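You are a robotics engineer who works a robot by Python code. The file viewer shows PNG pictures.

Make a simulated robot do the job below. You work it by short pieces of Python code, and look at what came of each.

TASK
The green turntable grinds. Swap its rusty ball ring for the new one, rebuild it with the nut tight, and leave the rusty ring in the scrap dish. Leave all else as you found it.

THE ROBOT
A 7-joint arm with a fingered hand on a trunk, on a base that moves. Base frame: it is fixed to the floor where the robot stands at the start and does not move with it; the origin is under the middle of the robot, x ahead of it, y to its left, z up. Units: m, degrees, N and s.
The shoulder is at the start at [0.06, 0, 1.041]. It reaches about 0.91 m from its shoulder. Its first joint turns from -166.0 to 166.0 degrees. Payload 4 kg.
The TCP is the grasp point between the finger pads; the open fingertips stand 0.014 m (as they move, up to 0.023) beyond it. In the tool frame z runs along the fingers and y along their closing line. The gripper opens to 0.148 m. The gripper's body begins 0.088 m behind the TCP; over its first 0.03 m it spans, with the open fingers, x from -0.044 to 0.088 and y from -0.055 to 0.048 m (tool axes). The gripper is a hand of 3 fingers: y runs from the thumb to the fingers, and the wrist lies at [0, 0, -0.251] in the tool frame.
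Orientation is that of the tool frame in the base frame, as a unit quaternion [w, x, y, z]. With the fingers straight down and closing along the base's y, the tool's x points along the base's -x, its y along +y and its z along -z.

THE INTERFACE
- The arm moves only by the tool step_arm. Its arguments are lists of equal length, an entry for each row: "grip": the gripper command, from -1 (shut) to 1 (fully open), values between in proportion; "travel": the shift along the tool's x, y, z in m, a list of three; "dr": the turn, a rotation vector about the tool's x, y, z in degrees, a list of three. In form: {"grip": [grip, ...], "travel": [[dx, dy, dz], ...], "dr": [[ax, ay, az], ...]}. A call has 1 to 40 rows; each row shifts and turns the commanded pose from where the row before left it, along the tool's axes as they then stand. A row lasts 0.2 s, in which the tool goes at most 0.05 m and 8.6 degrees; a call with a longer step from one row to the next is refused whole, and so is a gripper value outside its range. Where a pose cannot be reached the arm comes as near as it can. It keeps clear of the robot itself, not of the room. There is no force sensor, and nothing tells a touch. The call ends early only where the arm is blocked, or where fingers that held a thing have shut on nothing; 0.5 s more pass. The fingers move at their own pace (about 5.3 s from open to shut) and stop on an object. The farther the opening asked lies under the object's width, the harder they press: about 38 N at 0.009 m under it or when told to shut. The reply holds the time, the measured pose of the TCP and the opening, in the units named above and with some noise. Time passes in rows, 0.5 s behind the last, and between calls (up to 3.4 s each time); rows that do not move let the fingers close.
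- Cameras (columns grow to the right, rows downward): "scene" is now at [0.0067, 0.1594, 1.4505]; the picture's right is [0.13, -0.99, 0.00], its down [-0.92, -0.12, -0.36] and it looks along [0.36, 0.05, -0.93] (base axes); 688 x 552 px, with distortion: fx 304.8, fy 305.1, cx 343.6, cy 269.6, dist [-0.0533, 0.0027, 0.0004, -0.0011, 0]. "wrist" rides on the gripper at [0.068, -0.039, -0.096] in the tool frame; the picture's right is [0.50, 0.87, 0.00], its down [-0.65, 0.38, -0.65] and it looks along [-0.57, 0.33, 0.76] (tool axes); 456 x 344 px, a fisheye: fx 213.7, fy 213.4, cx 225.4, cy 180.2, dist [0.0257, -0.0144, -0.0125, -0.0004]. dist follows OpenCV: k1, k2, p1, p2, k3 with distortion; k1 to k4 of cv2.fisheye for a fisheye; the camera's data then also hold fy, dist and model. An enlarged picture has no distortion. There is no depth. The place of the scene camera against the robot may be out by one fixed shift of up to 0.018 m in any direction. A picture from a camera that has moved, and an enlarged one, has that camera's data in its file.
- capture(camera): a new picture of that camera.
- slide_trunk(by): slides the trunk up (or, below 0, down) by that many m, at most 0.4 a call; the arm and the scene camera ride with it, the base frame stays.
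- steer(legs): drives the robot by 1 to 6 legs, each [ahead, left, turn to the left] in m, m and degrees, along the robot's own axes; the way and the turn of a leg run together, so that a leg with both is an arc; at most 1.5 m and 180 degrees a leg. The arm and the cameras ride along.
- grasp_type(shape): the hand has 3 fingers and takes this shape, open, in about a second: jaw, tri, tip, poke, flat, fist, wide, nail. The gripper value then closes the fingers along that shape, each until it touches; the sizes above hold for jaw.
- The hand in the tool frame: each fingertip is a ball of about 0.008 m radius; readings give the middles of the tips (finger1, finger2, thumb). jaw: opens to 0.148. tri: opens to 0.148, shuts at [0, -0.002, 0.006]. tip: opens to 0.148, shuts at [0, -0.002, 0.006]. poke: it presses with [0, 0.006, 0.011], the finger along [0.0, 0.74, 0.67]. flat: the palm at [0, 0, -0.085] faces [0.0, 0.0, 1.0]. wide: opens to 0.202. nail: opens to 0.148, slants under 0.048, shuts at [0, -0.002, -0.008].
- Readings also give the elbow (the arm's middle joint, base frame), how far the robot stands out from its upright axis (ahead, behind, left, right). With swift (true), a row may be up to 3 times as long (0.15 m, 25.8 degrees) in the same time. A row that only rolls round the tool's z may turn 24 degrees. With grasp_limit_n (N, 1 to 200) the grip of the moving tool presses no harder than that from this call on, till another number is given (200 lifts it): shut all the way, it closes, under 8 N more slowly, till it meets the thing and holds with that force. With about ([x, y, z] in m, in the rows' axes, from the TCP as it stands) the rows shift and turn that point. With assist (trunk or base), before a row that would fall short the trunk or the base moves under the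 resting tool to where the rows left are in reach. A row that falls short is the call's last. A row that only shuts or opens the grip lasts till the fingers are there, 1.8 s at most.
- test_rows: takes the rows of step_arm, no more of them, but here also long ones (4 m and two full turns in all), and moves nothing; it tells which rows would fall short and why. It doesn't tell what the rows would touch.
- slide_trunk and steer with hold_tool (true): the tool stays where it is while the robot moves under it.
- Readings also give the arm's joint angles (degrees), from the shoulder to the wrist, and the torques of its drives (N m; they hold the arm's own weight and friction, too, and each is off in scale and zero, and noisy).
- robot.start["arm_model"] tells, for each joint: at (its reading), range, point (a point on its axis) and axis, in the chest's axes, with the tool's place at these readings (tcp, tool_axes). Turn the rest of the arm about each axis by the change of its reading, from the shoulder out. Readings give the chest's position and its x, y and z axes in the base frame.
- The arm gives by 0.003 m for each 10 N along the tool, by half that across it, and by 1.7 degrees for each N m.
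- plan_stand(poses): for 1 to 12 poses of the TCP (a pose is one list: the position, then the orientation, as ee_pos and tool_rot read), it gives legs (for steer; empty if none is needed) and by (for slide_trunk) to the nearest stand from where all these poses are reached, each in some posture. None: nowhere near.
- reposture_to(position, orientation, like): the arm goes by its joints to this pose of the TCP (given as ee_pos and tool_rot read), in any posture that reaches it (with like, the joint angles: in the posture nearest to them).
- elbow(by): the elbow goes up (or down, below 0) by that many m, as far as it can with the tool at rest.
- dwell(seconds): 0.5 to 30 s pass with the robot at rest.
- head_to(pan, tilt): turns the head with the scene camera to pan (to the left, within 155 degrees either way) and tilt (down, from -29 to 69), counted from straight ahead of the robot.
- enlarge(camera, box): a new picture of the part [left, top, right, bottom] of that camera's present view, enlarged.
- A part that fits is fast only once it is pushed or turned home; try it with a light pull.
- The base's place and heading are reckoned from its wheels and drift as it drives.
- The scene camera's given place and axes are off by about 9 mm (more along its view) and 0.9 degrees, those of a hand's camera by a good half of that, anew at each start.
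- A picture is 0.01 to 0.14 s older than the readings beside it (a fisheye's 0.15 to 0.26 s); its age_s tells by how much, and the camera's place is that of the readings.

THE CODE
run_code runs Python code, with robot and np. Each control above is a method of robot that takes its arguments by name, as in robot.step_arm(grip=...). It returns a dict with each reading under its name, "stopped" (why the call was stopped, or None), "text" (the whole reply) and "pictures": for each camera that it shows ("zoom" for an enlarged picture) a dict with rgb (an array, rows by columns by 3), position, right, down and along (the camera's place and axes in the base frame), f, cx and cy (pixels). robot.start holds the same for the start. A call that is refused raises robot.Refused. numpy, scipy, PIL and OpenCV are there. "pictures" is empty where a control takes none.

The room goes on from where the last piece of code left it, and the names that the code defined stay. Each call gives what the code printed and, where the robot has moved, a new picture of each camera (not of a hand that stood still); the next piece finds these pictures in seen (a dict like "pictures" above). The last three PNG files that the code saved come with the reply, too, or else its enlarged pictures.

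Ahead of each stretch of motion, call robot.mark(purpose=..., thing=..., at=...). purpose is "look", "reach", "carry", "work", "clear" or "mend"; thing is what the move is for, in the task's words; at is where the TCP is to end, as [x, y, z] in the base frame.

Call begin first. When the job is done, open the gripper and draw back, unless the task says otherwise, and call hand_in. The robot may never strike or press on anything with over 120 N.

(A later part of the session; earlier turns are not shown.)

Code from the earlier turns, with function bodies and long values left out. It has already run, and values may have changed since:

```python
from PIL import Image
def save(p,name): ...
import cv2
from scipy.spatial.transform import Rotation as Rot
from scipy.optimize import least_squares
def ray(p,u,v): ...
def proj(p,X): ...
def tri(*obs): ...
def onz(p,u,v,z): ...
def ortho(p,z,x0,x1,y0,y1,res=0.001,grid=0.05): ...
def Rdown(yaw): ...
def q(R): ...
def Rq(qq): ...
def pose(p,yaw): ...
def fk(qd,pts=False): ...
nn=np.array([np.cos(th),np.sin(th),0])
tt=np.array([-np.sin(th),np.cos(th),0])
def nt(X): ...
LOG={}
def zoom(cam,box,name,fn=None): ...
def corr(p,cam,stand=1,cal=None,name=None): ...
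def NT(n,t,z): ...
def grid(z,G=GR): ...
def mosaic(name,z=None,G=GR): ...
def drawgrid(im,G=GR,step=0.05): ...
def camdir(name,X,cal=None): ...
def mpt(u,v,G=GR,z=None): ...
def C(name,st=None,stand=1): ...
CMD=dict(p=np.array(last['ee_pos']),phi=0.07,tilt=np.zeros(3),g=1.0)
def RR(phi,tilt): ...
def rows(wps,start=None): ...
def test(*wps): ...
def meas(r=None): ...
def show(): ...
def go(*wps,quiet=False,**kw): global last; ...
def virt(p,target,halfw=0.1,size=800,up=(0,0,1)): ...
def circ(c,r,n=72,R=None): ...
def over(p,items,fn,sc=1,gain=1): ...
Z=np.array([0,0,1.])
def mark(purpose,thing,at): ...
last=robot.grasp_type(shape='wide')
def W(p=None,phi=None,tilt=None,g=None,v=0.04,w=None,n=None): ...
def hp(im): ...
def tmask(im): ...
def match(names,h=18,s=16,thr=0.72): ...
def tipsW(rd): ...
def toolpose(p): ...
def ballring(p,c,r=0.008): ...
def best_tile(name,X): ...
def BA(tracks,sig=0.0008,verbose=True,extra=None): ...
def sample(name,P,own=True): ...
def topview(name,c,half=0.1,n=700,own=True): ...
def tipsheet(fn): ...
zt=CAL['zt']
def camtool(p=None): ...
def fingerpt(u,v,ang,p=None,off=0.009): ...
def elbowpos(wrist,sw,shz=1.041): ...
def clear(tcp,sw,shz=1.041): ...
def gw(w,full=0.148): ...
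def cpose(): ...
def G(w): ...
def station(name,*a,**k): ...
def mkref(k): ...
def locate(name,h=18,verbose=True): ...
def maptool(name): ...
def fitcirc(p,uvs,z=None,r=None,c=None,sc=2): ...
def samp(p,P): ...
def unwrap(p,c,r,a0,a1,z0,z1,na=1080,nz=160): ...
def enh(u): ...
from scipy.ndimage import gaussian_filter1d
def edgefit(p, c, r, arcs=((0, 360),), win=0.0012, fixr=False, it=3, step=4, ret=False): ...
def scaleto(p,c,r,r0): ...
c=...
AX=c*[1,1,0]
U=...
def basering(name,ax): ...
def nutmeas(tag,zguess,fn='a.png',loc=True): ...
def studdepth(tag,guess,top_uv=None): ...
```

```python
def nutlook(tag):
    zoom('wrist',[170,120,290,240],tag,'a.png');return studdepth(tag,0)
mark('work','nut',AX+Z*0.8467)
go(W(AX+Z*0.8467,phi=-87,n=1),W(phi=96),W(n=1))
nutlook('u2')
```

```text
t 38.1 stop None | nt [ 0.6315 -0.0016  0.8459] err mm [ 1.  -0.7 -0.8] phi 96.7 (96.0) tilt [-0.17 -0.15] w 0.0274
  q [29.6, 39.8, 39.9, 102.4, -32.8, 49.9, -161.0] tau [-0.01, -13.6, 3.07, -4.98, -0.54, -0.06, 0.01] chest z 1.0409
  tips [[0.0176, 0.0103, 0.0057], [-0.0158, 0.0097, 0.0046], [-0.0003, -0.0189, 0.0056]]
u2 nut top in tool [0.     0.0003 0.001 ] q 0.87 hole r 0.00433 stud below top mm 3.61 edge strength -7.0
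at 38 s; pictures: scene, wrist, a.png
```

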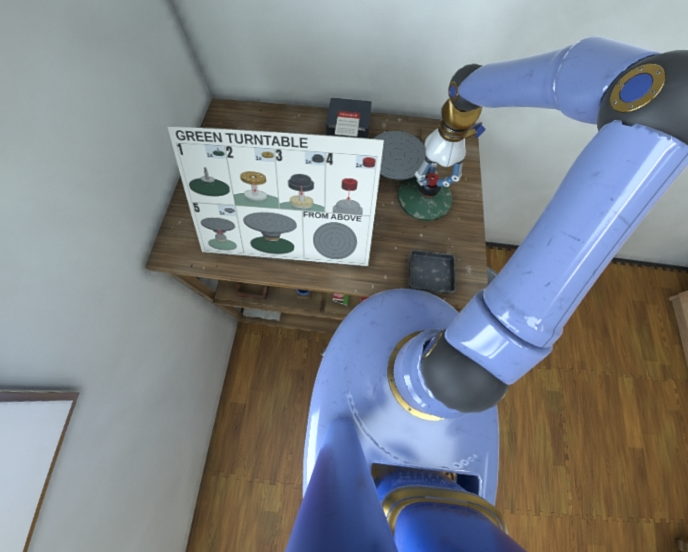

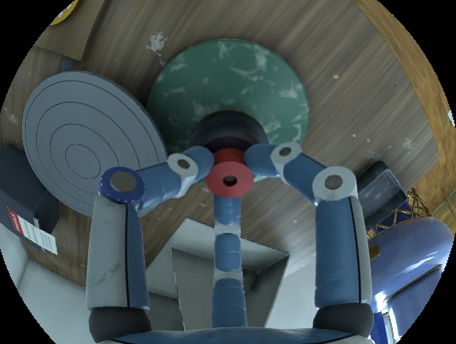

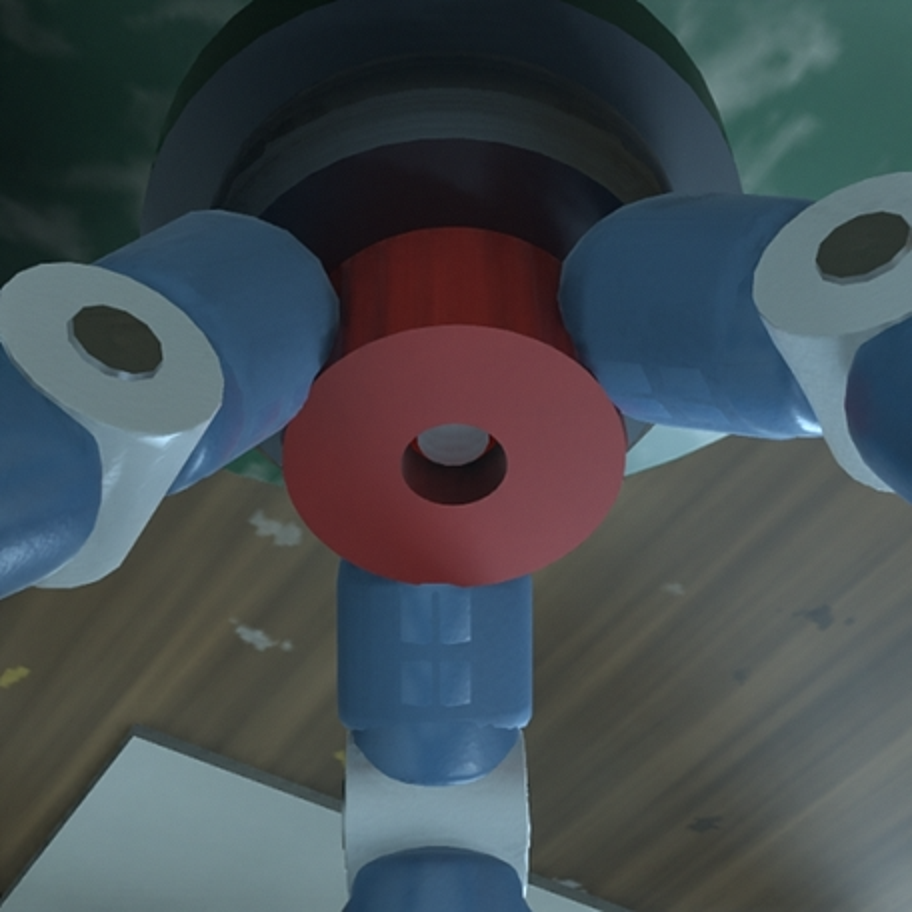

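```python
def stroke(tag,dep):
    z=0.8447+dep-0.0021
    mark('work','nut',AX+Z*(z+0.0019))
    go(W(g=G(0.037),n=1),W(AX+Z*z,phi=CMD['phi']-8,n=1),W(phi=-279),W(g=G(0.016),n=1),quiet=True,grasp_limit_n=14)
    go(W(AX+Z*(z+0.0012),phi=-271,n=1),W(phi=-92),W(AX+Z*(z+0.0021),phi=-84,n=1),W(phi=96),W(n=1))
    return nutlook(tag)
dep=stroke('u3',0.00361)
```

```text
t 47.9 stop None | nt [ 0.6313 -0.0015  0.8474] err mm [ 0.8 -0.6 -0.9] phi 96.2 (96.0) tilt [-0.24  0.09] w 0.0242
  q [28.7, 39.5, 38.8, 102.0, -31.6, 50.1, -161.5] tau [-2.2, -14.33, 4.47, -5.79, 0.07, -0.45, 0.04] chest z 1.0413
  tips [[0.0174, 0.0085, 0.005], [-0.016, 0.0089, 0.0053], [-0.0002, -0.0179, 0.0048]]
u3 nut top in tool [0.     0.0001 0.0004] q 0.95 hole r 0.00433 stud below top mm 4.81 edge strength -4.1
at 48 s; pictures: scene, wrist, a.png
```

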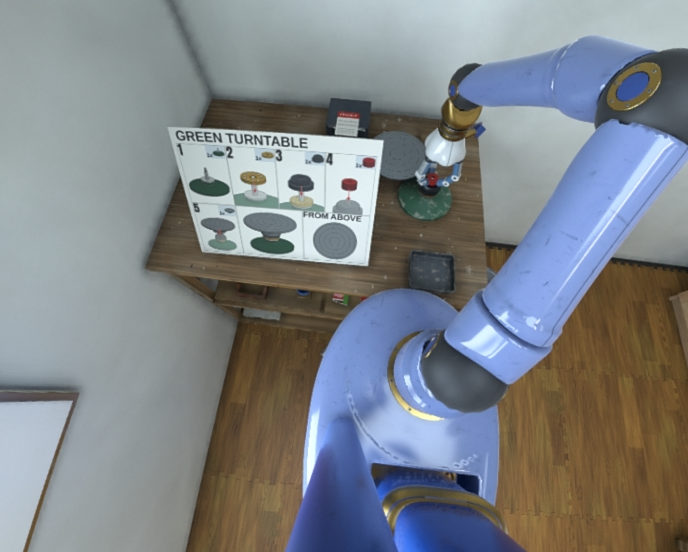

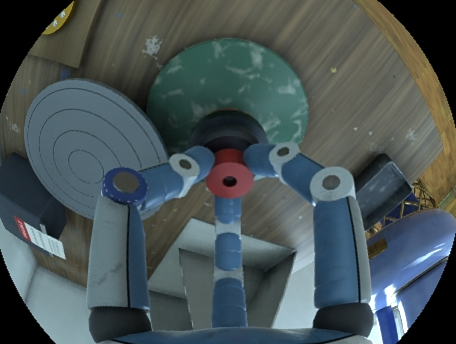

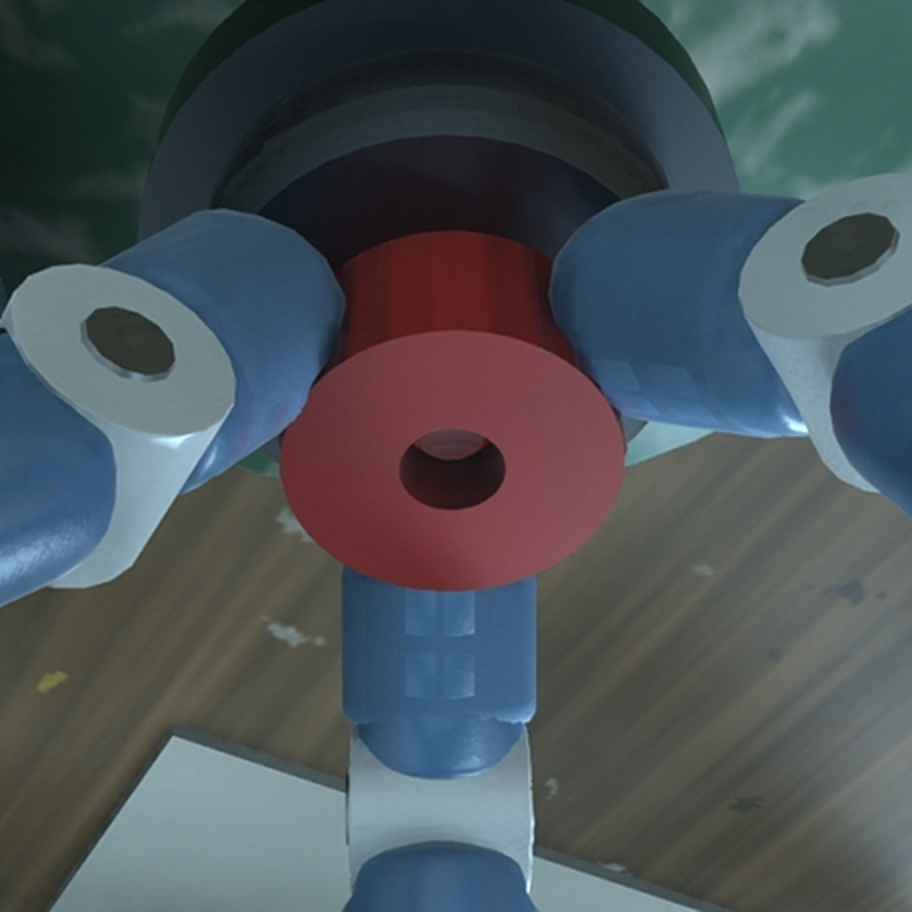

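```python
dep=stroke('u4',dep)
```

```text
t 58.5 stop None | nt [0.6308 0.     0.8491] err mm [ 0.3  1.  -0.4] phi 96.0 (96.0) tilt [-0.07  0.25] w 0.026
  q [29.3, 39.4, 39.5, 102.1, -31.6, 50.3, -161.3] tau [-1.41, -15.93, 5.0, -6.12, 0.15, -0.13, 0.0] chest z 1.0401
  tips [[0.017, 0.01, 0.0044], [-0.0161, 0.0095, 0.0052], [0.0002, -0.0186, 0.0041]]
u4 nut top in tool [-0.0001  0.0001  0.0007] q 0.96 hole r 0.00433 stud below top mm 6.25 edge strength -1.9
at 59 s; pictures: scene, wrist, a.png
```

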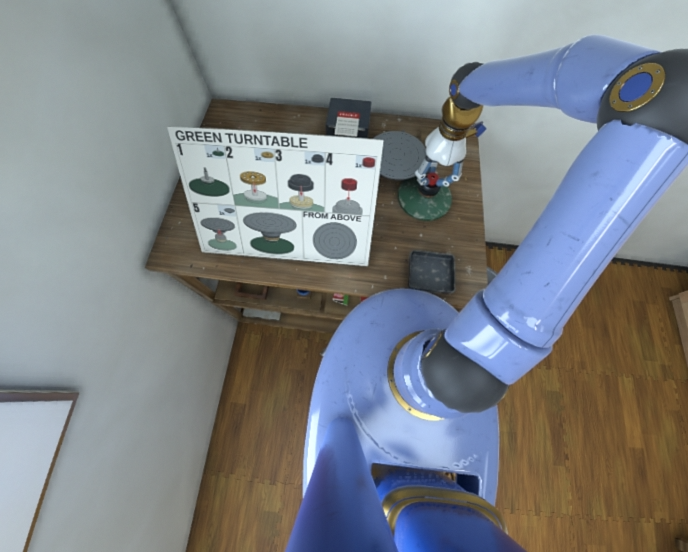

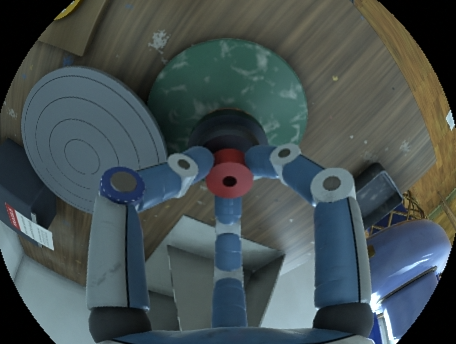

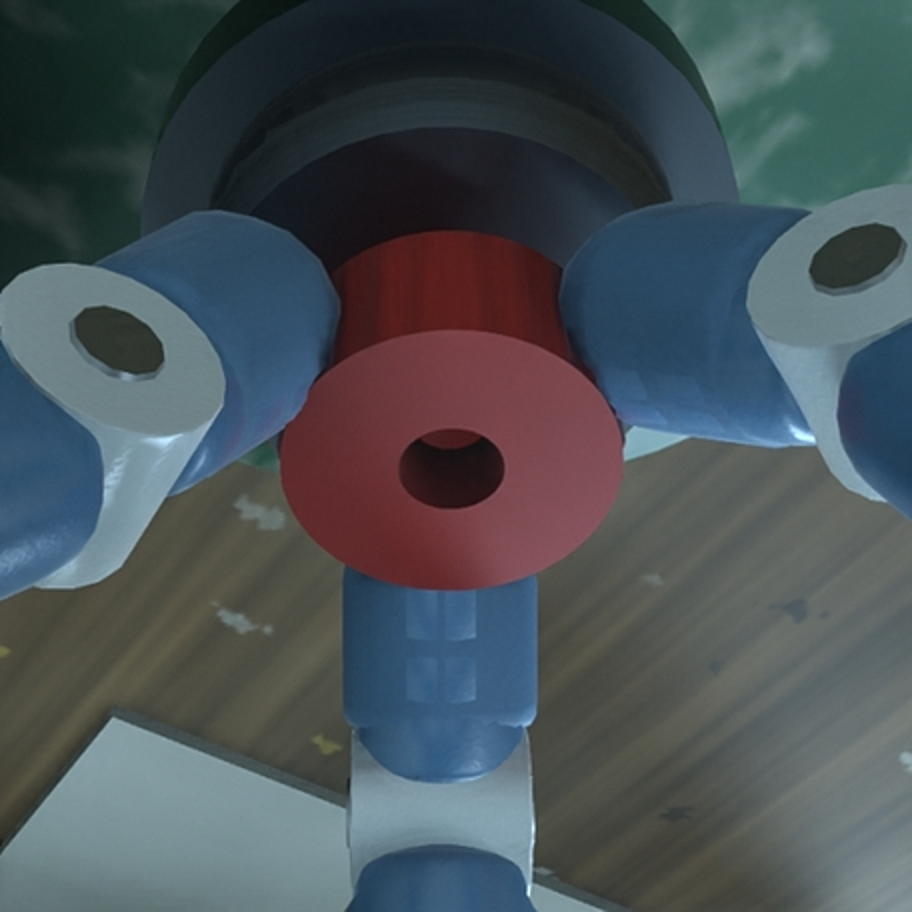

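```python
FL=np.diag([1,-1,-1.])
def toolcam(tag):
    p=dict(camtool(LOG[tag]));p.update(position=FL@p['position'],right=FL@p['right'],down=FL@p['down'],along=FL@p['along']);return p
def nuttop(p):
    im=np.asarray(p['rgb']).astype(float);red=(im[...,0]>1.35*im[...,1])&(im[...,0]>1.25*im[...,2])&(im[...,1]<1.25*im[...,2]+3)
    n_,lab,st_,_=cv2.connectedComponentsWithStats(cv2.morphologyEx(red.astype('uint8'),cv2.MORPH_OPEN,np.ones((5,5))));k=1+st_[1:,4].argmax();ys,xs=np.nonzero(lab==k);yb=ys.max();sel=(ys>yb-62)&(ys<yb-56)
    g0,r0=fitcirc(p,[(xs[sel].min(),yb-59),(xs[sel].max(),yb-59),((xs[sel].min()+xs[sel].max())/2,yb)],z=p['position'][2]-0.095,sc=1)
    c,r_,q_=edgefit(p,g0,r0,arcs=((70,290),));return scaleto(p,c,r_,0.01403),q_
def nutrise(tag,guess):
    p=toolcam(tag);c,q_=nuttop(p);d=(p['position']-c)*[1,1,0];u=d/np.linalg.norm(d)
    s=0.0152+guess+np.linspace(-0.003,0.003,121);I=0
    for a in np.linspace(-20,20,11): I=I+samp(p,c+Rot.from_euler('z',a,degrees=True).apply(u)*0.021-Z*s[:,None])[:,1]
    g=gaussian_filter1d(I/11,3,order=1);j=g.argmax();print(tag,'nut top in tool',FL@c,'q %.2f'%q_,'top over hub mm %.2f'%(s[j]*1e3),'g %.2f'%g[j]);return s[j]
for k,g_ in [('n2',0),('n3',0),('n5',0),('u1',0.0007),('u2',0.0015),('u3',0.0027),('u4',0.004)]: nutrise(k,g_)
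stroke('u5',0.0062);nutrise('u5',0.0054)
```

```text
n2 nut top in tool [ 0.0006 -0.0002  0.0015] q 0.96 top over hub mm 15.60 g 1.17
n3 nut top in tool [0.0003 0.0007 0.0004] q 0.75 top over hub mm 14.30 g 0.91
n5 nut top in tool [0.0083 0.0047 0.0004] q 0.87 top over hub mm 14.70 g 0.67
u1 nut top in tool [-0.0003 -0.0007  0.0011] q 0.91 top over hub mm 15.25 g 3.56
u2 nut top in tool [0.     0.0003 0.001 ] q 0.87 top over hub mm 16.40 g 1.69
u3 nut top in tool [0.     0.0001 0.0004] q 0.95 top over hub mm 17.35 g 1.74
u4 nut top in tool [-0.0001  0.0001  0.0007] q 0.96 top over hub mm 18.75 g 1.57
t 69.2 stop None | nt [ 0.6309 -0.0013  0.85  ] err mm [ 0.4 -0.4 -0.9] phi 95.8 (96.0) tilt [-0.08  0.09] w 0.0222
  q [29.5, 39.4, 39.8, 102.1, -32.0, 50.5, -160.9] tau [-1.75, -13.49, 3.87, -4.54, 0.06, -0.07, 0.1] chest z 1.0405
  tips [[0.017, 0.0108, 0.0054], [-0.0166, 0.0087, 0.0065], [-0.0003, -0.0188, 0.0058]]
u5 nut top in tool [ 0.0003 -0.0005  0.0004] q 0.95 hole r 0.00431 stud below top mm 8.44 edge strength -1.6
u5 nut top in tool [ 0.0003 -0.0005  0.0004] q 0.95 top over hub mm 20.55 g 1.32
at 69 s; pictures: scene, wrist, a.png
```

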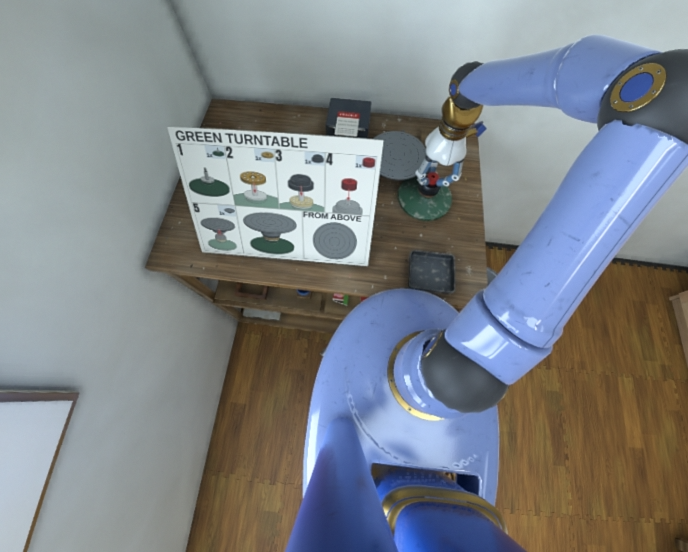

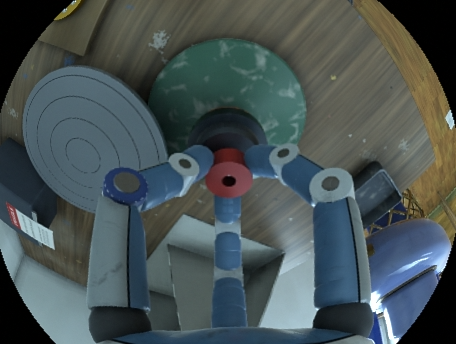

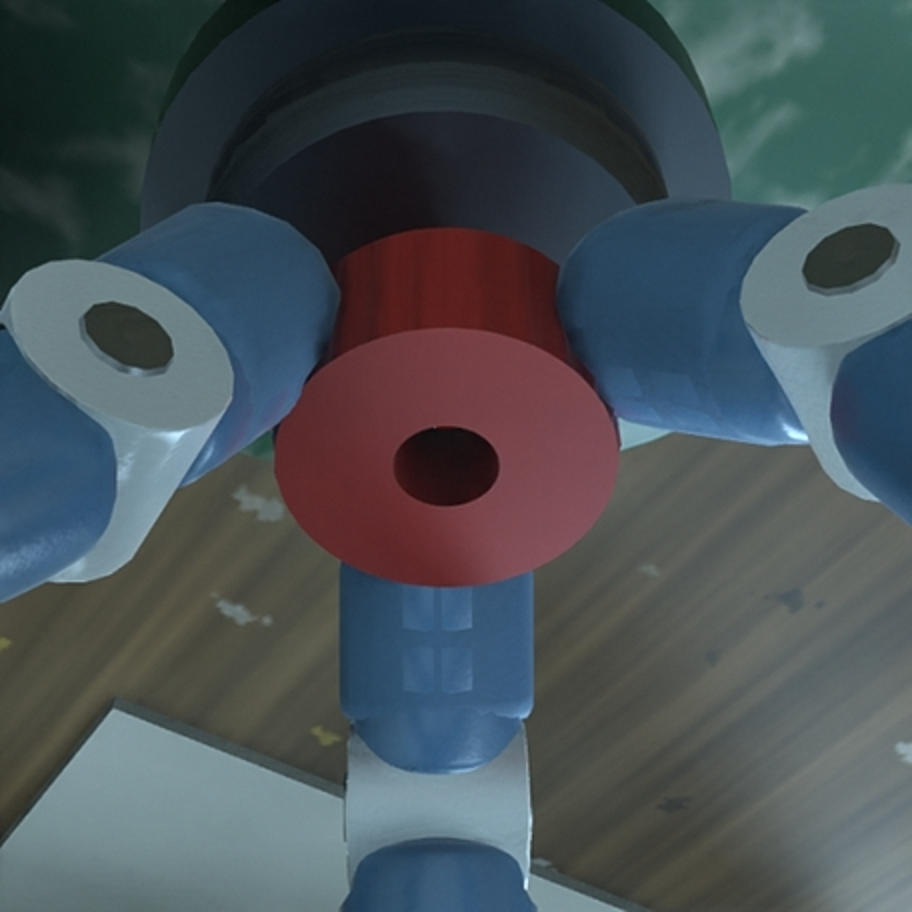

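```python
NSPOT=NT(0.535,-0.095,0)
mark('carry','nut',NSPOT+Z*0.773)
go(W(CMD['p']+Z*0.0025,n=2),W(n=1));nutlook('u6');nutrise('u6',0.008)
```

```text
t 69.9 stop None | nt [0.6317 0.0007 0.8528] err mm [ 1.2  1.6 -0.6] phi 95.8 (96.0) tilt [-0.24  0.09] w 0.0222
  q [29.6, 39.1, 40.0, 102.0, -31.8, 50.9, -161.0] tau [-1.39, -13.49, 4.01, -4.93, 0.07, 0.01, 0.04] chest z 1.0405
  tips [[0.017, 0.0108, 0.0054], [-0.0166, 0.0087, 0.0065], [-0.0003, -0.0188, 0.0058]]
u6 nut top in tool [ 0.0002 -0.0005  0.0005] q 0.95 hole r 0.00432 stud below top mm 8.43 edge strength -0.9
u6 nut top in tool [ 0.0002 -0.0005  0.0005] q 0.95 top over hub mm 21.10 g 1.42
at 70 s; pictures: scene, wrist, a.png
```

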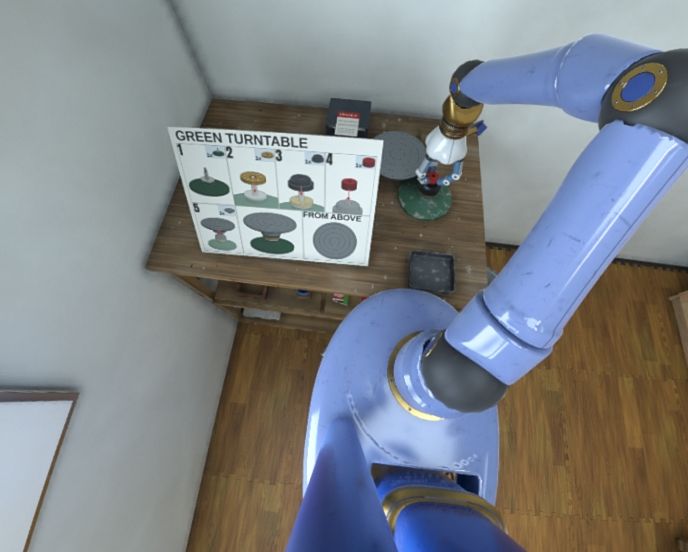

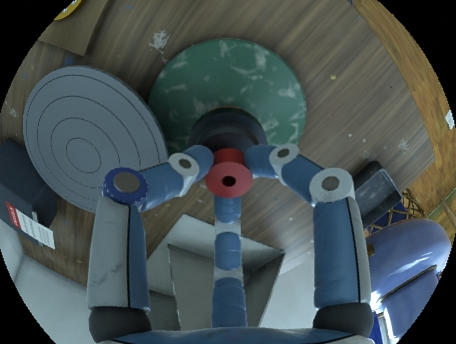

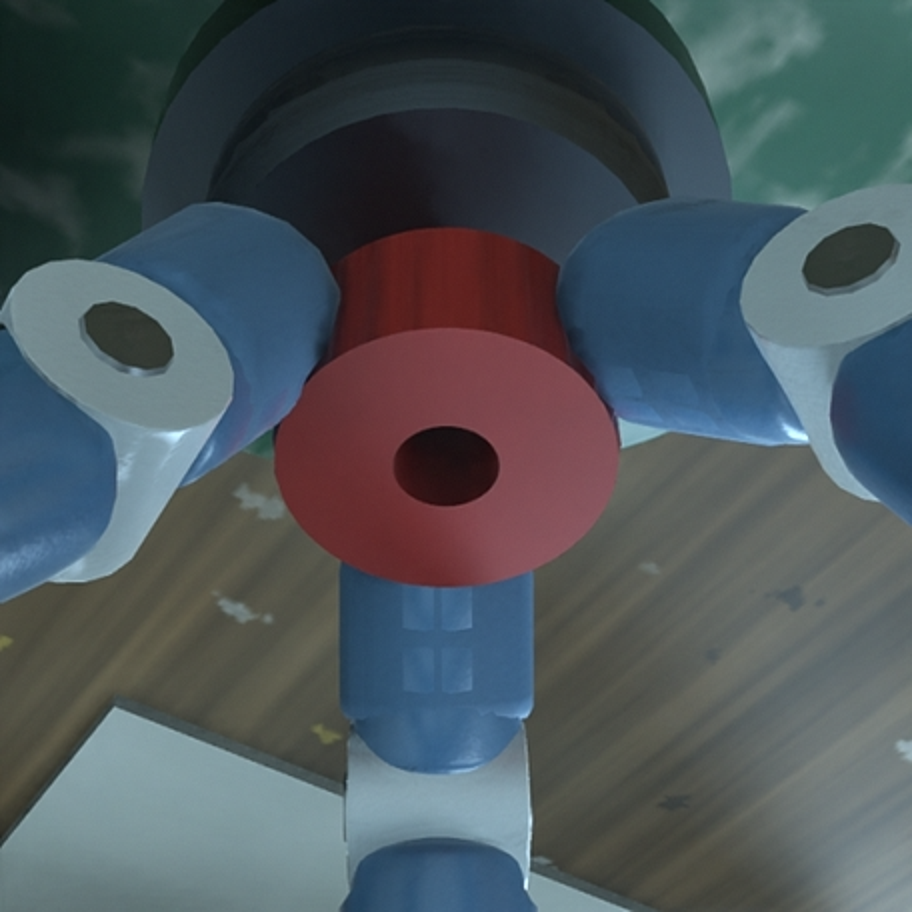

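```python
NSPOT=NT(0.69,-0.11,0)
mark('carry','nut',NSPOT+Z*0.7727)
go(W(AX+Z*0.866,v=0.006),W(AX*0.8+NSPOT*0.2+Z*0.868,phi=90,n=1),W(AX*0.15+NSPOT*0.85+Z*0.835,phi=75,v=0.03),W(NSPOT+Z*0.805,phi=71,n=2),W(NSPOT+Z*0.778,v=0.014),W(NSPOT+Z*0.7727,n=2),W(n=2))
station('p1');locate('p1');zoom('wrist',[170,120,290,240],'p1','a.png');c,q_=nuttop(C('p1','p1'));print(nt(c),q_)
zoom('scene',[400,140,490,212],'sp1','b.png')
```

```text
t 73.2 stop None | nt [ 0.6915 -0.1105  0.7741] err mm [ 1.5 -0.5  1.4] phi 71.4 (71.0) tilt [-0.14 -0.21] w 0.0233
  q [30.6, 54.5, 29.4, 84.2, -31.8, 49.6, -151.9] tau [-1.42, -13.41, 2.6, -3.2, -0.06, -0.1, 0.05] chest z 1.0408
  tips [[0.0174, 0.0098, 0.0052], [-0.0164, 0.0092, 0.0046], [-0.0002, -0.0178, 0.0054]]
p1 pts 24 med 0.2 tcp(map) [ 0.6906 -0.1116  0.7753] - cmd mm [ 0.65 -1.55  2.59] rot-cmd deg [-0.04  0.01  0.48]
[ 0.6908 -0.1119  0.7751] 0.9454545454545454
at 73 s; pictures: scene, wrist, a.png, b.png
```

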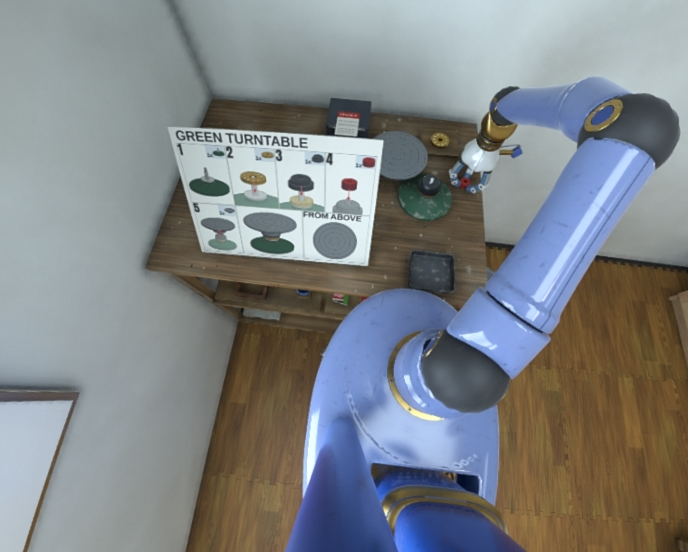

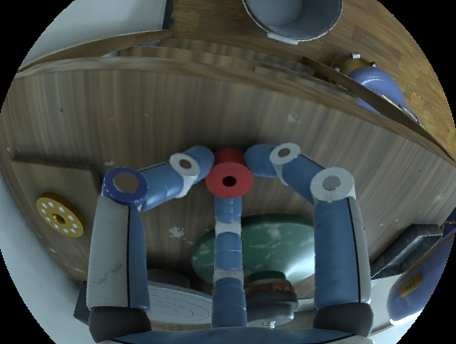

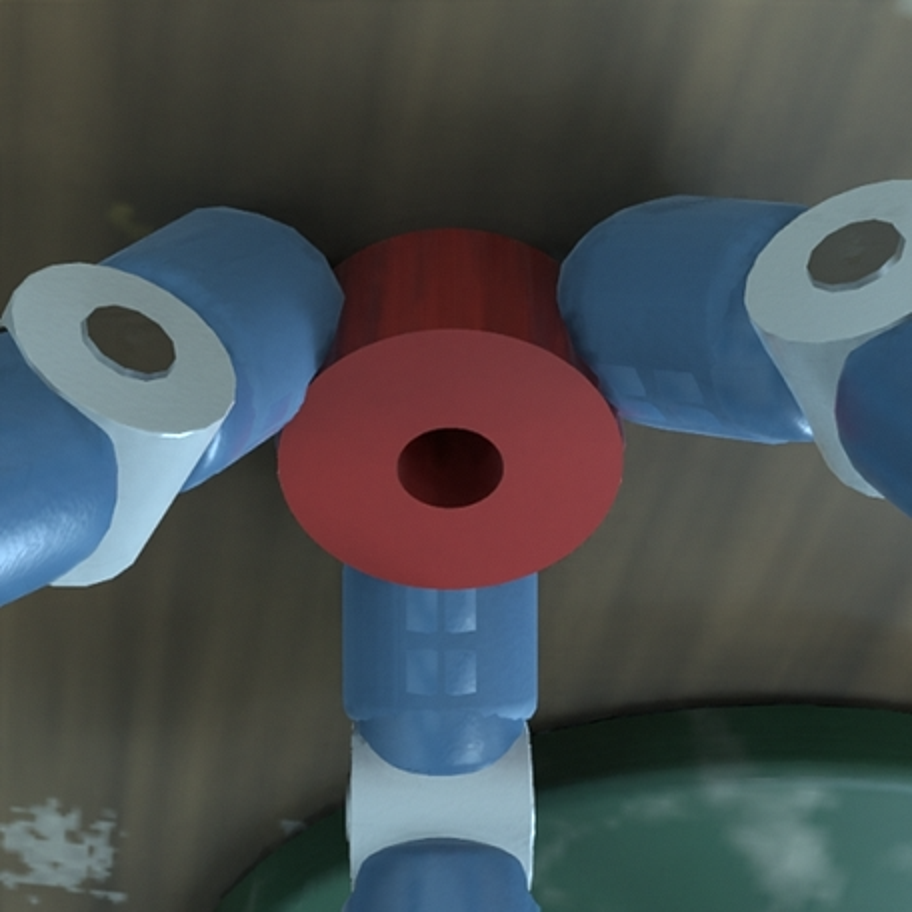

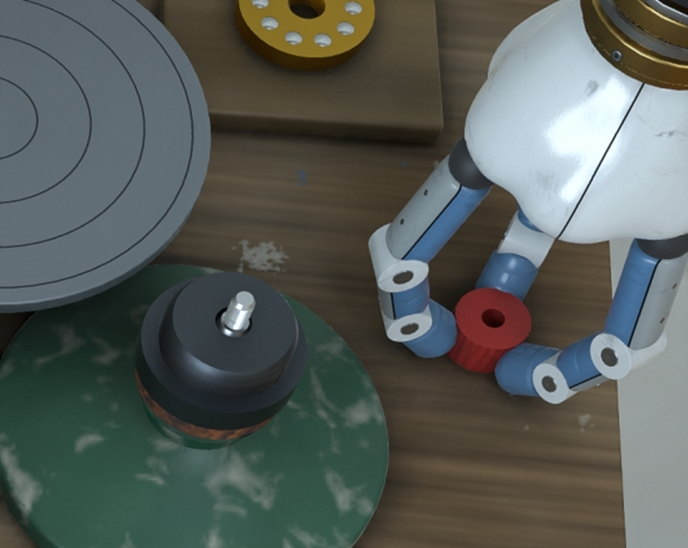

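```python
p=toolcam('p1');c,q_=nuttop(p);tp,R=maptool('p1');ztab=-(tp[2]-zt);print(c,ztab)
tips=np.array(last['fingertips'])@FL
over(p,[circ(c,0.014),circ(c-Z*0.014,0.014),circ(c*[1,1,0]+Z*ztab,0.014)]+[ballring(p,t_) for t_ in tips],'a.png',sc=2,gain=1.4)
zoom('wrist',[215,240,315,340],'p1b');p=C('p1b','p1');v=virt(p,AX+Z*0.81,0.05)
over(v,[circ(AX+Z*0.7975,0.026),circ(AX+Z*0.8055,0.026),circ(AX+Z*0.817,0.029),circ(AX+Z*0.829,0.021),circ(AX+Z*0.8421,0.003)],'b.png',gain=1.5)
```

```text
[ 0.0003  0.0002 -0.0002] -0.017208405776931723
at 73 s; pictures: a.png, b.png
```

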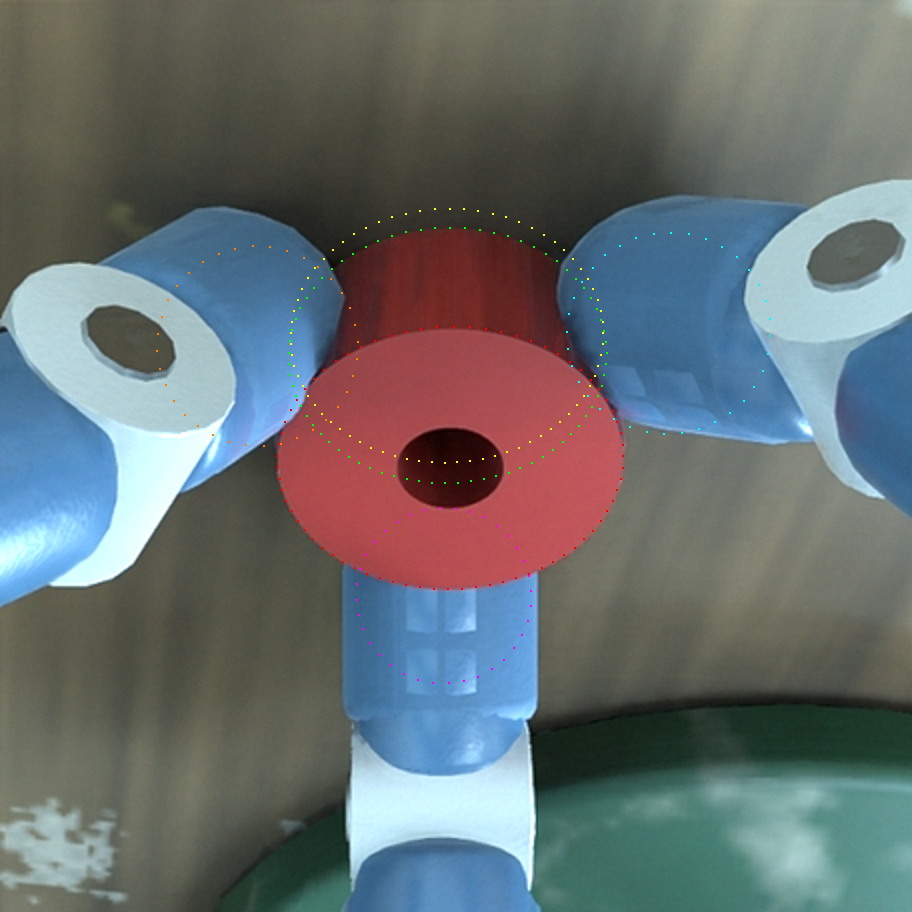

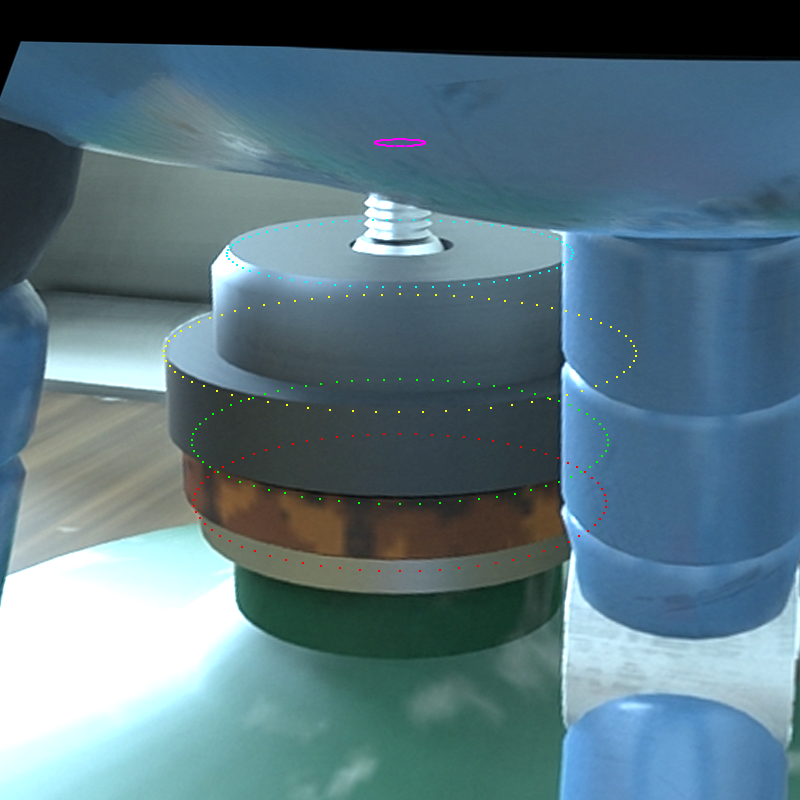

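```python
mark('clear','nut',NSPOT+Z*0.82)
go(W(NSPOT+Z*0.7737,g=G(0.029),n=2),W(g=G(0.04),n=1),W(NSPOT+Z*0.82,g=G(0.05),v=0.025),quiet=True)
mark('reach','hub',AX+Z*0.823)
go(W(NSPOT*0.75+AX*0.25+Z*0.86,g=G(0.062),n=2),W(NSPOT*0.45+AX*0.55+Z*0.872,g=G(0.07),n=1),W(NSPOT*0.1+AX*0.9+Z*0.872,g=G(0.076),n=2),W(AX+Z*0.862,n=1),W(AX+Z*0.855,n=2),W(n=3))
station('h1');locate('h1');zoom('wrist',[165,90,295,220],'h1','a.png')
zoom('scene',[400,140,490,212],'sh2','b.png')
p=C('h1','h1');c,r_,q_=edgefit(p,AX+Z*0.8297,0.021);print(nt(c),r_,q_)
```

```text
t 77.5 stop None | nt [0.6318 0.0002 0.8542] err mm [ 1.3  1.2 -0.8] phi 71.4 (71.0) tilt [-0.1  -0.06] w 0.0762
  q [25.8, 37.2, 34.7, 101.9, -27.2, 49.4, -139.7] tau [-1.52, -13.86, 3.51, -4.65, 0.05, -0.04, 0.06] chest z 1.041
  tips [[0.04, 0.0232, 0.006], [-0.0397, 0.0234, 0.0063], [-0.0004, -0.0471, 0.0067]]
h1 pts 111 med 0.16 tcp(map) [0.6308 0.0002 0.8546] - cmd mm [ 0.27  1.15 -0.4 ] rot-cmd deg [-0.16 -0.03  0.35]
[ 0.631  -0.001   0.8297] 0.02084958119954759 0.7666666666666667
at 78 s; pictures: scene, wrist, a.png, b.png
```

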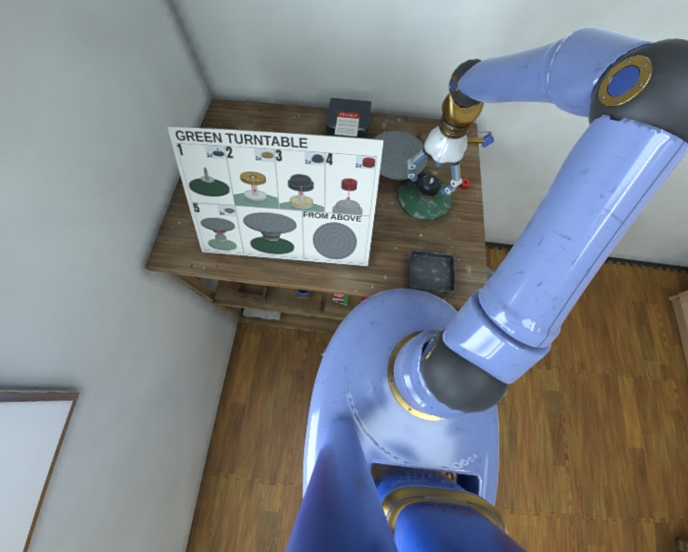

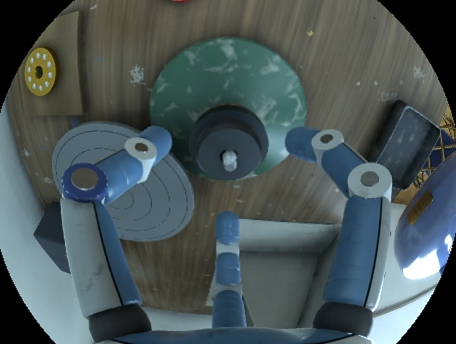

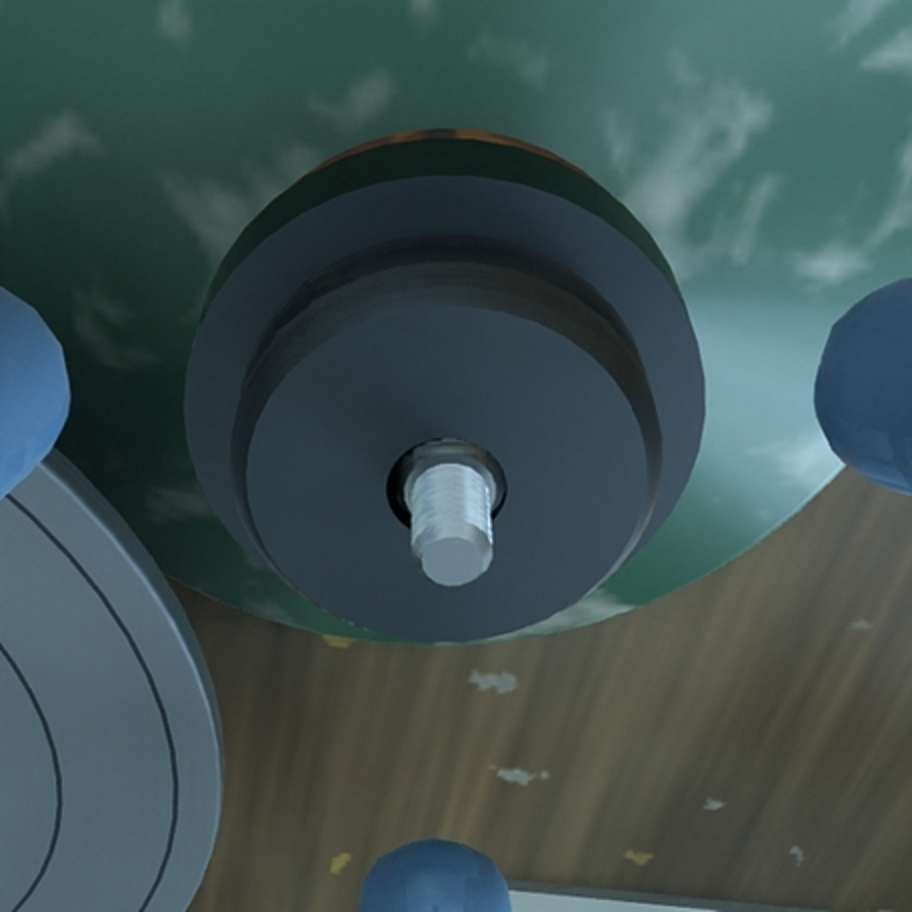

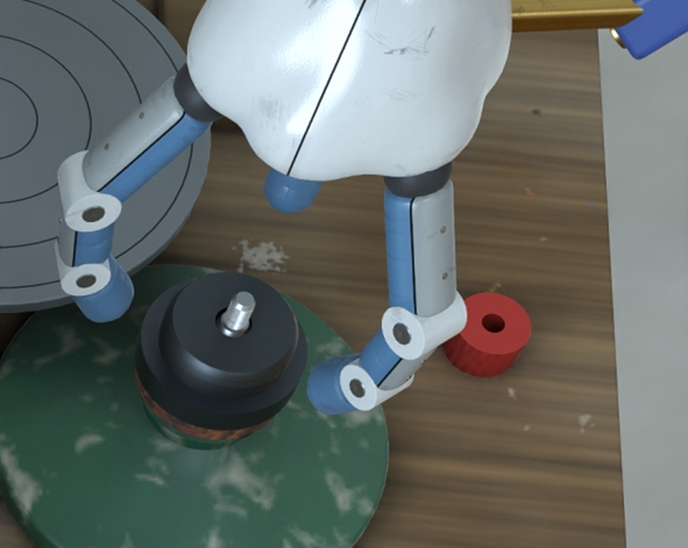

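```python
c,r_,q_=edgefit(p,AX+Z*0.8425,0.003,arcs=((0,360),),win=0.0008);print('stud',nt(c),r_,q_)
HA=AX+NT(0,-0.0007,0)
mark('reach','hub',HA+Z*0.823)
go(W(HA+Z*0.828,g=G(0.07),n=2),W(HA+Z*0.823,n=1),W(g=G(0.046),n=1),W(n=1),grasp_limit_n=14)
HSPOT=NT(0.535,-0.095,0)
mark('carry','hub',HSPOT+Z*0.775)
go(W(HA+Z*0.829,n=2),W(HA+Z*0.866,v=0.01),W(n=3))
station('h2');locate('h2');zoom('wrist',[150,100,305,255],'h2','a.png');zoom('scene',[400,140,490,212],'sh3','b.png')
```

```text
stud [ 0.6306 -0.0013  0.8425] 0.0029783591871267 0.8
t 79.7 stop None | nt [ 0.6312 -0.0004  0.8236] err mm [0.7 1.3 0.6] phi 71.4 (71.0) tilt [-0.1  -0.06] w 0.0532
  q [23.6, 39.8, 31.3, 102.9, -28.3, 45.2, -139.1] tau [-1.54, -14.17, 3.39, -4.88, 0.04, -0.02, 0.08] chest z 1.0411
  tips [[0.0295, 0.0171, 0.0055], [-0.029, 0.0168, 0.0054], [-0.0006, -0.0339, 0.0047]]
t 81.8 stop None | nt [ 0.6297 -0.      0.8667] err mm [-0.8  1.6  0.7] phi 71.4 (71.0) tilt [-0.1  -0.06] w 0.0532
  q [25.7, 35.5, 34.1, 101.8, -25.2, 50.5, -141.4] tau [-1.78, -13.3, 3.29, -5.2, 0.01, -0.08, 0.07] chest z 1.0411
  tips [[0.0295, 0.0171, 0.0055], [-0.029, 0.0168, 0.0054], [-0.0006, -0.0339, 0.0047]]
h2 pts 96 med 0.14 tcp(map) [ 0.6295 -0.0012  0.8674] - cmd mm [-0.97  0.46  1.39] rot-cmd deg [-0.17 -0.06  0.36]
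at 82 s; pictures: scene, wrist, a.png, b.png
```

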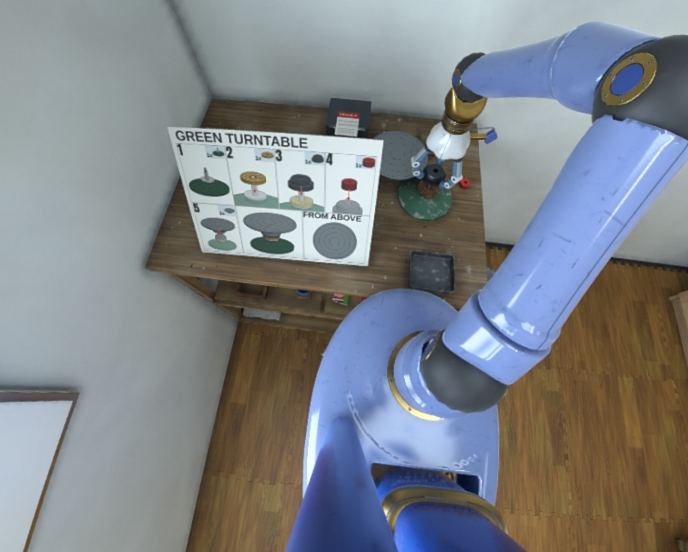

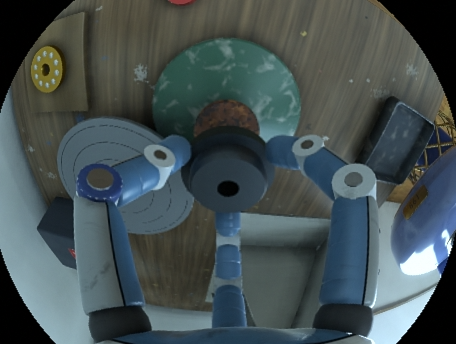

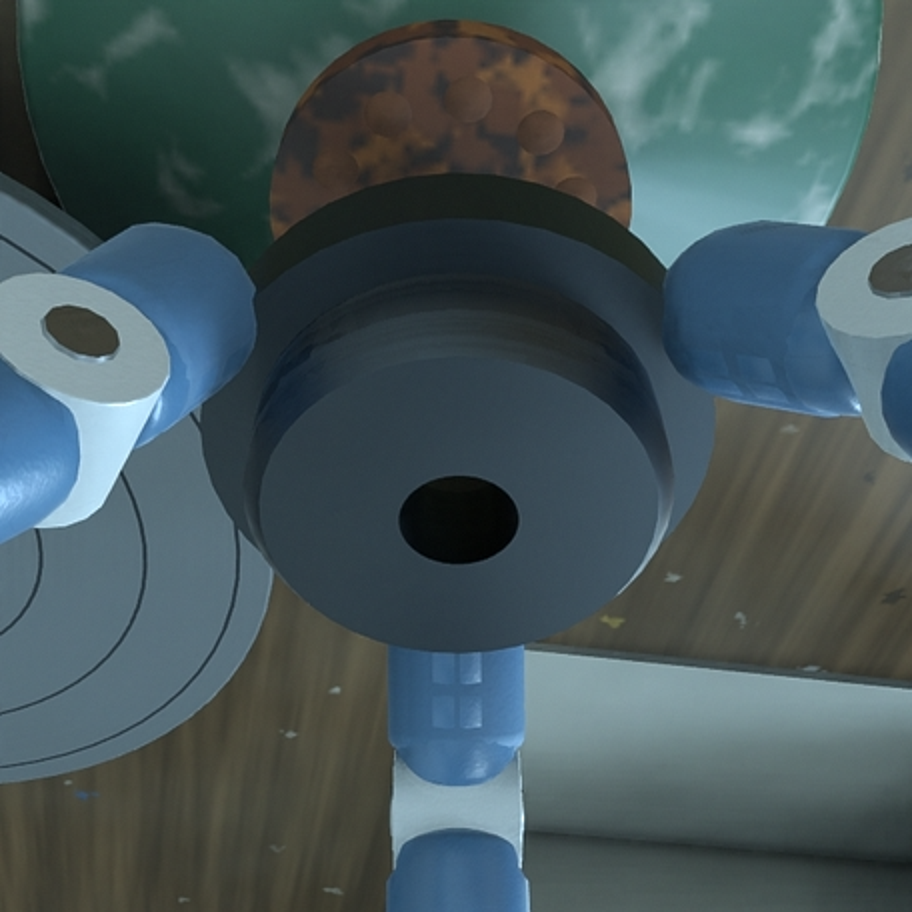

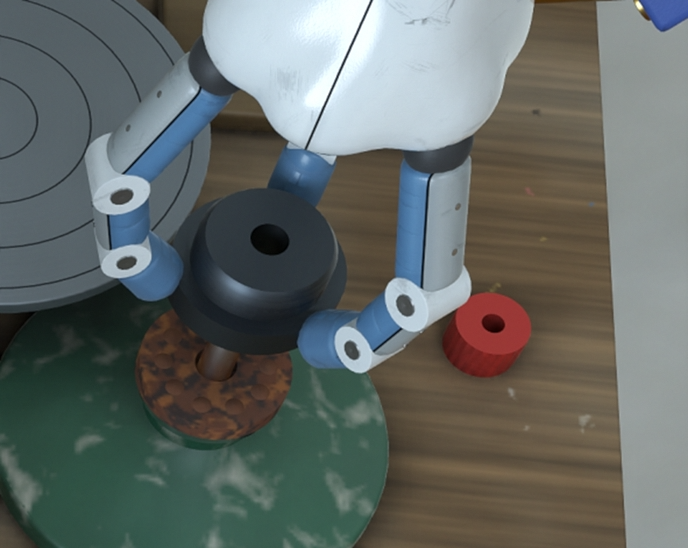

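```python
p=toolcam('h2');g0,r0=fitcirc(p,[(399,519),(519,519),(459,564),(459,475)],r=0.0063);c,r_,q_=edgefit(p,g0,0.021);c=scaleto(p,c,r_,0.0209);print('hub top in tool',FL@c,q_,edgefit(p,c,0.0063)[1:])
go(W(HA*0.7+HSPOT*0.3+Z*0.868,v=0.025),W(HA*0.15+HSPOT*0.85+Z*0.835,v=0.03),W(HSPOT+Z*0.805,n=2),W(HSPOT+Z*0.779,v=0.014),W(HSPOT+Z*0.7745,n=2),W(n=2))
zoom('scene',[410,170,500,242],'sh4','b.png')
```

```text
hub top in tool [ 0.1391 -0.0866 -0.1829] 0.8666666666666667 (np.float64(0.0063056525259041155), 1.0)
t 84.4 stop None | nt [ 0.5361 -0.0949  0.7745] err mm [1.1 0.1 0. ] phi 70.8 (71.0) tilt [-0.06  0.1 ] w 0.0532
  q [36.6, 36.1, 26.4, 121.9, -33.0, 29.0, -146.1] tau [-1.62, -12.12, 2.55, -3.55, 0.04, -0.08, 0.05] chest z 1.0411
  tips [[0.0295, 0.0171, 0.0055], [-0.029, 0.0168, 0.0054], [-0.0006, -0.0339, 0.0047]]
at 84 s; pictures: scene, wrist, b.png
```

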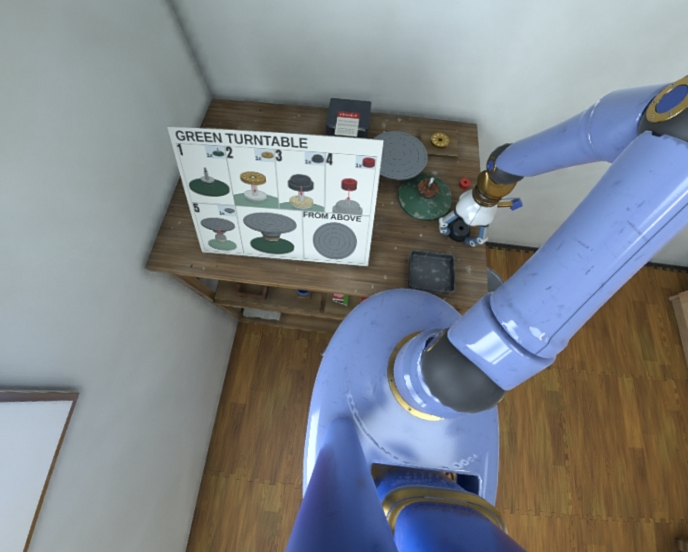

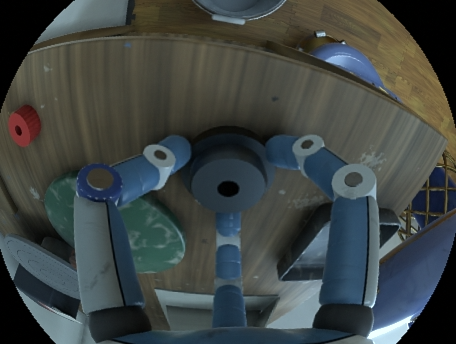

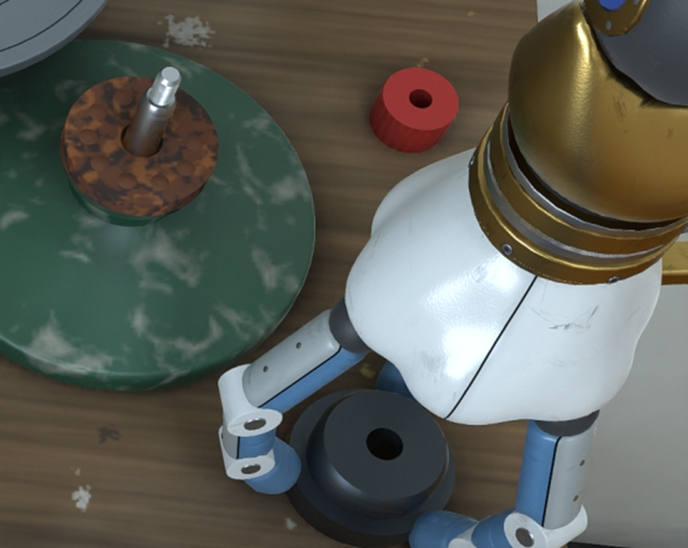

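```python
def hubtop(p,g0):
    best=None
    for dz in (0,-0.001,0.001,-0.002,0.002,-0.003,0.003):
        c,r_,q_=edgefit(p,g0+Z*dz,0.0063)
        if best is None or q_>best[2]+0.03: best=(c,r_,q_)
    c,r_,q_=best;c=scaleto(p,c,r_,0.0063);c2,r2,q2=edgefit(p,c,0.0209,win=0.0007);return scaleto(p,c2,r2,0.0209),q_,q2
print(hubtop(toolcam('h2'),np.array([0,0,0.006])))
station('h3');locate('h3');zoom('wrist',[150,100,305,255],'h3');tp,R=maptool('h3');c,q1,q2=hubtop(C('h3','h3'),tp+Z*0.006);print(nt(c),q1,q2,'bottom over table mm',(c[2]-0.0228-zt)*1e3)
print(nt(hubtop(C('h1','h1'),AX+Z*0.83)[0]))
```

```text
(array([-0.0006,  0.0007,  0.0056]), 1.0, 0.8666666666666667)
h3 pts 42 med 0.34 tcp(map) [ 0.5353 -0.0947  0.7747] - cmd mm [0.28 0.3  0.24] rot-cmd deg [-0.11 -0.01 -0.08]
[ 0.5361 -0.0942  0.7803] 1.0 0.8777777777777778 bottom over table mm -0.6133088519846286
[ 0.6309 -0.0008  0.8294]
at 84 s; pictures: 382_zoom.png, 383_zoom.png, 384_zoom.png
```

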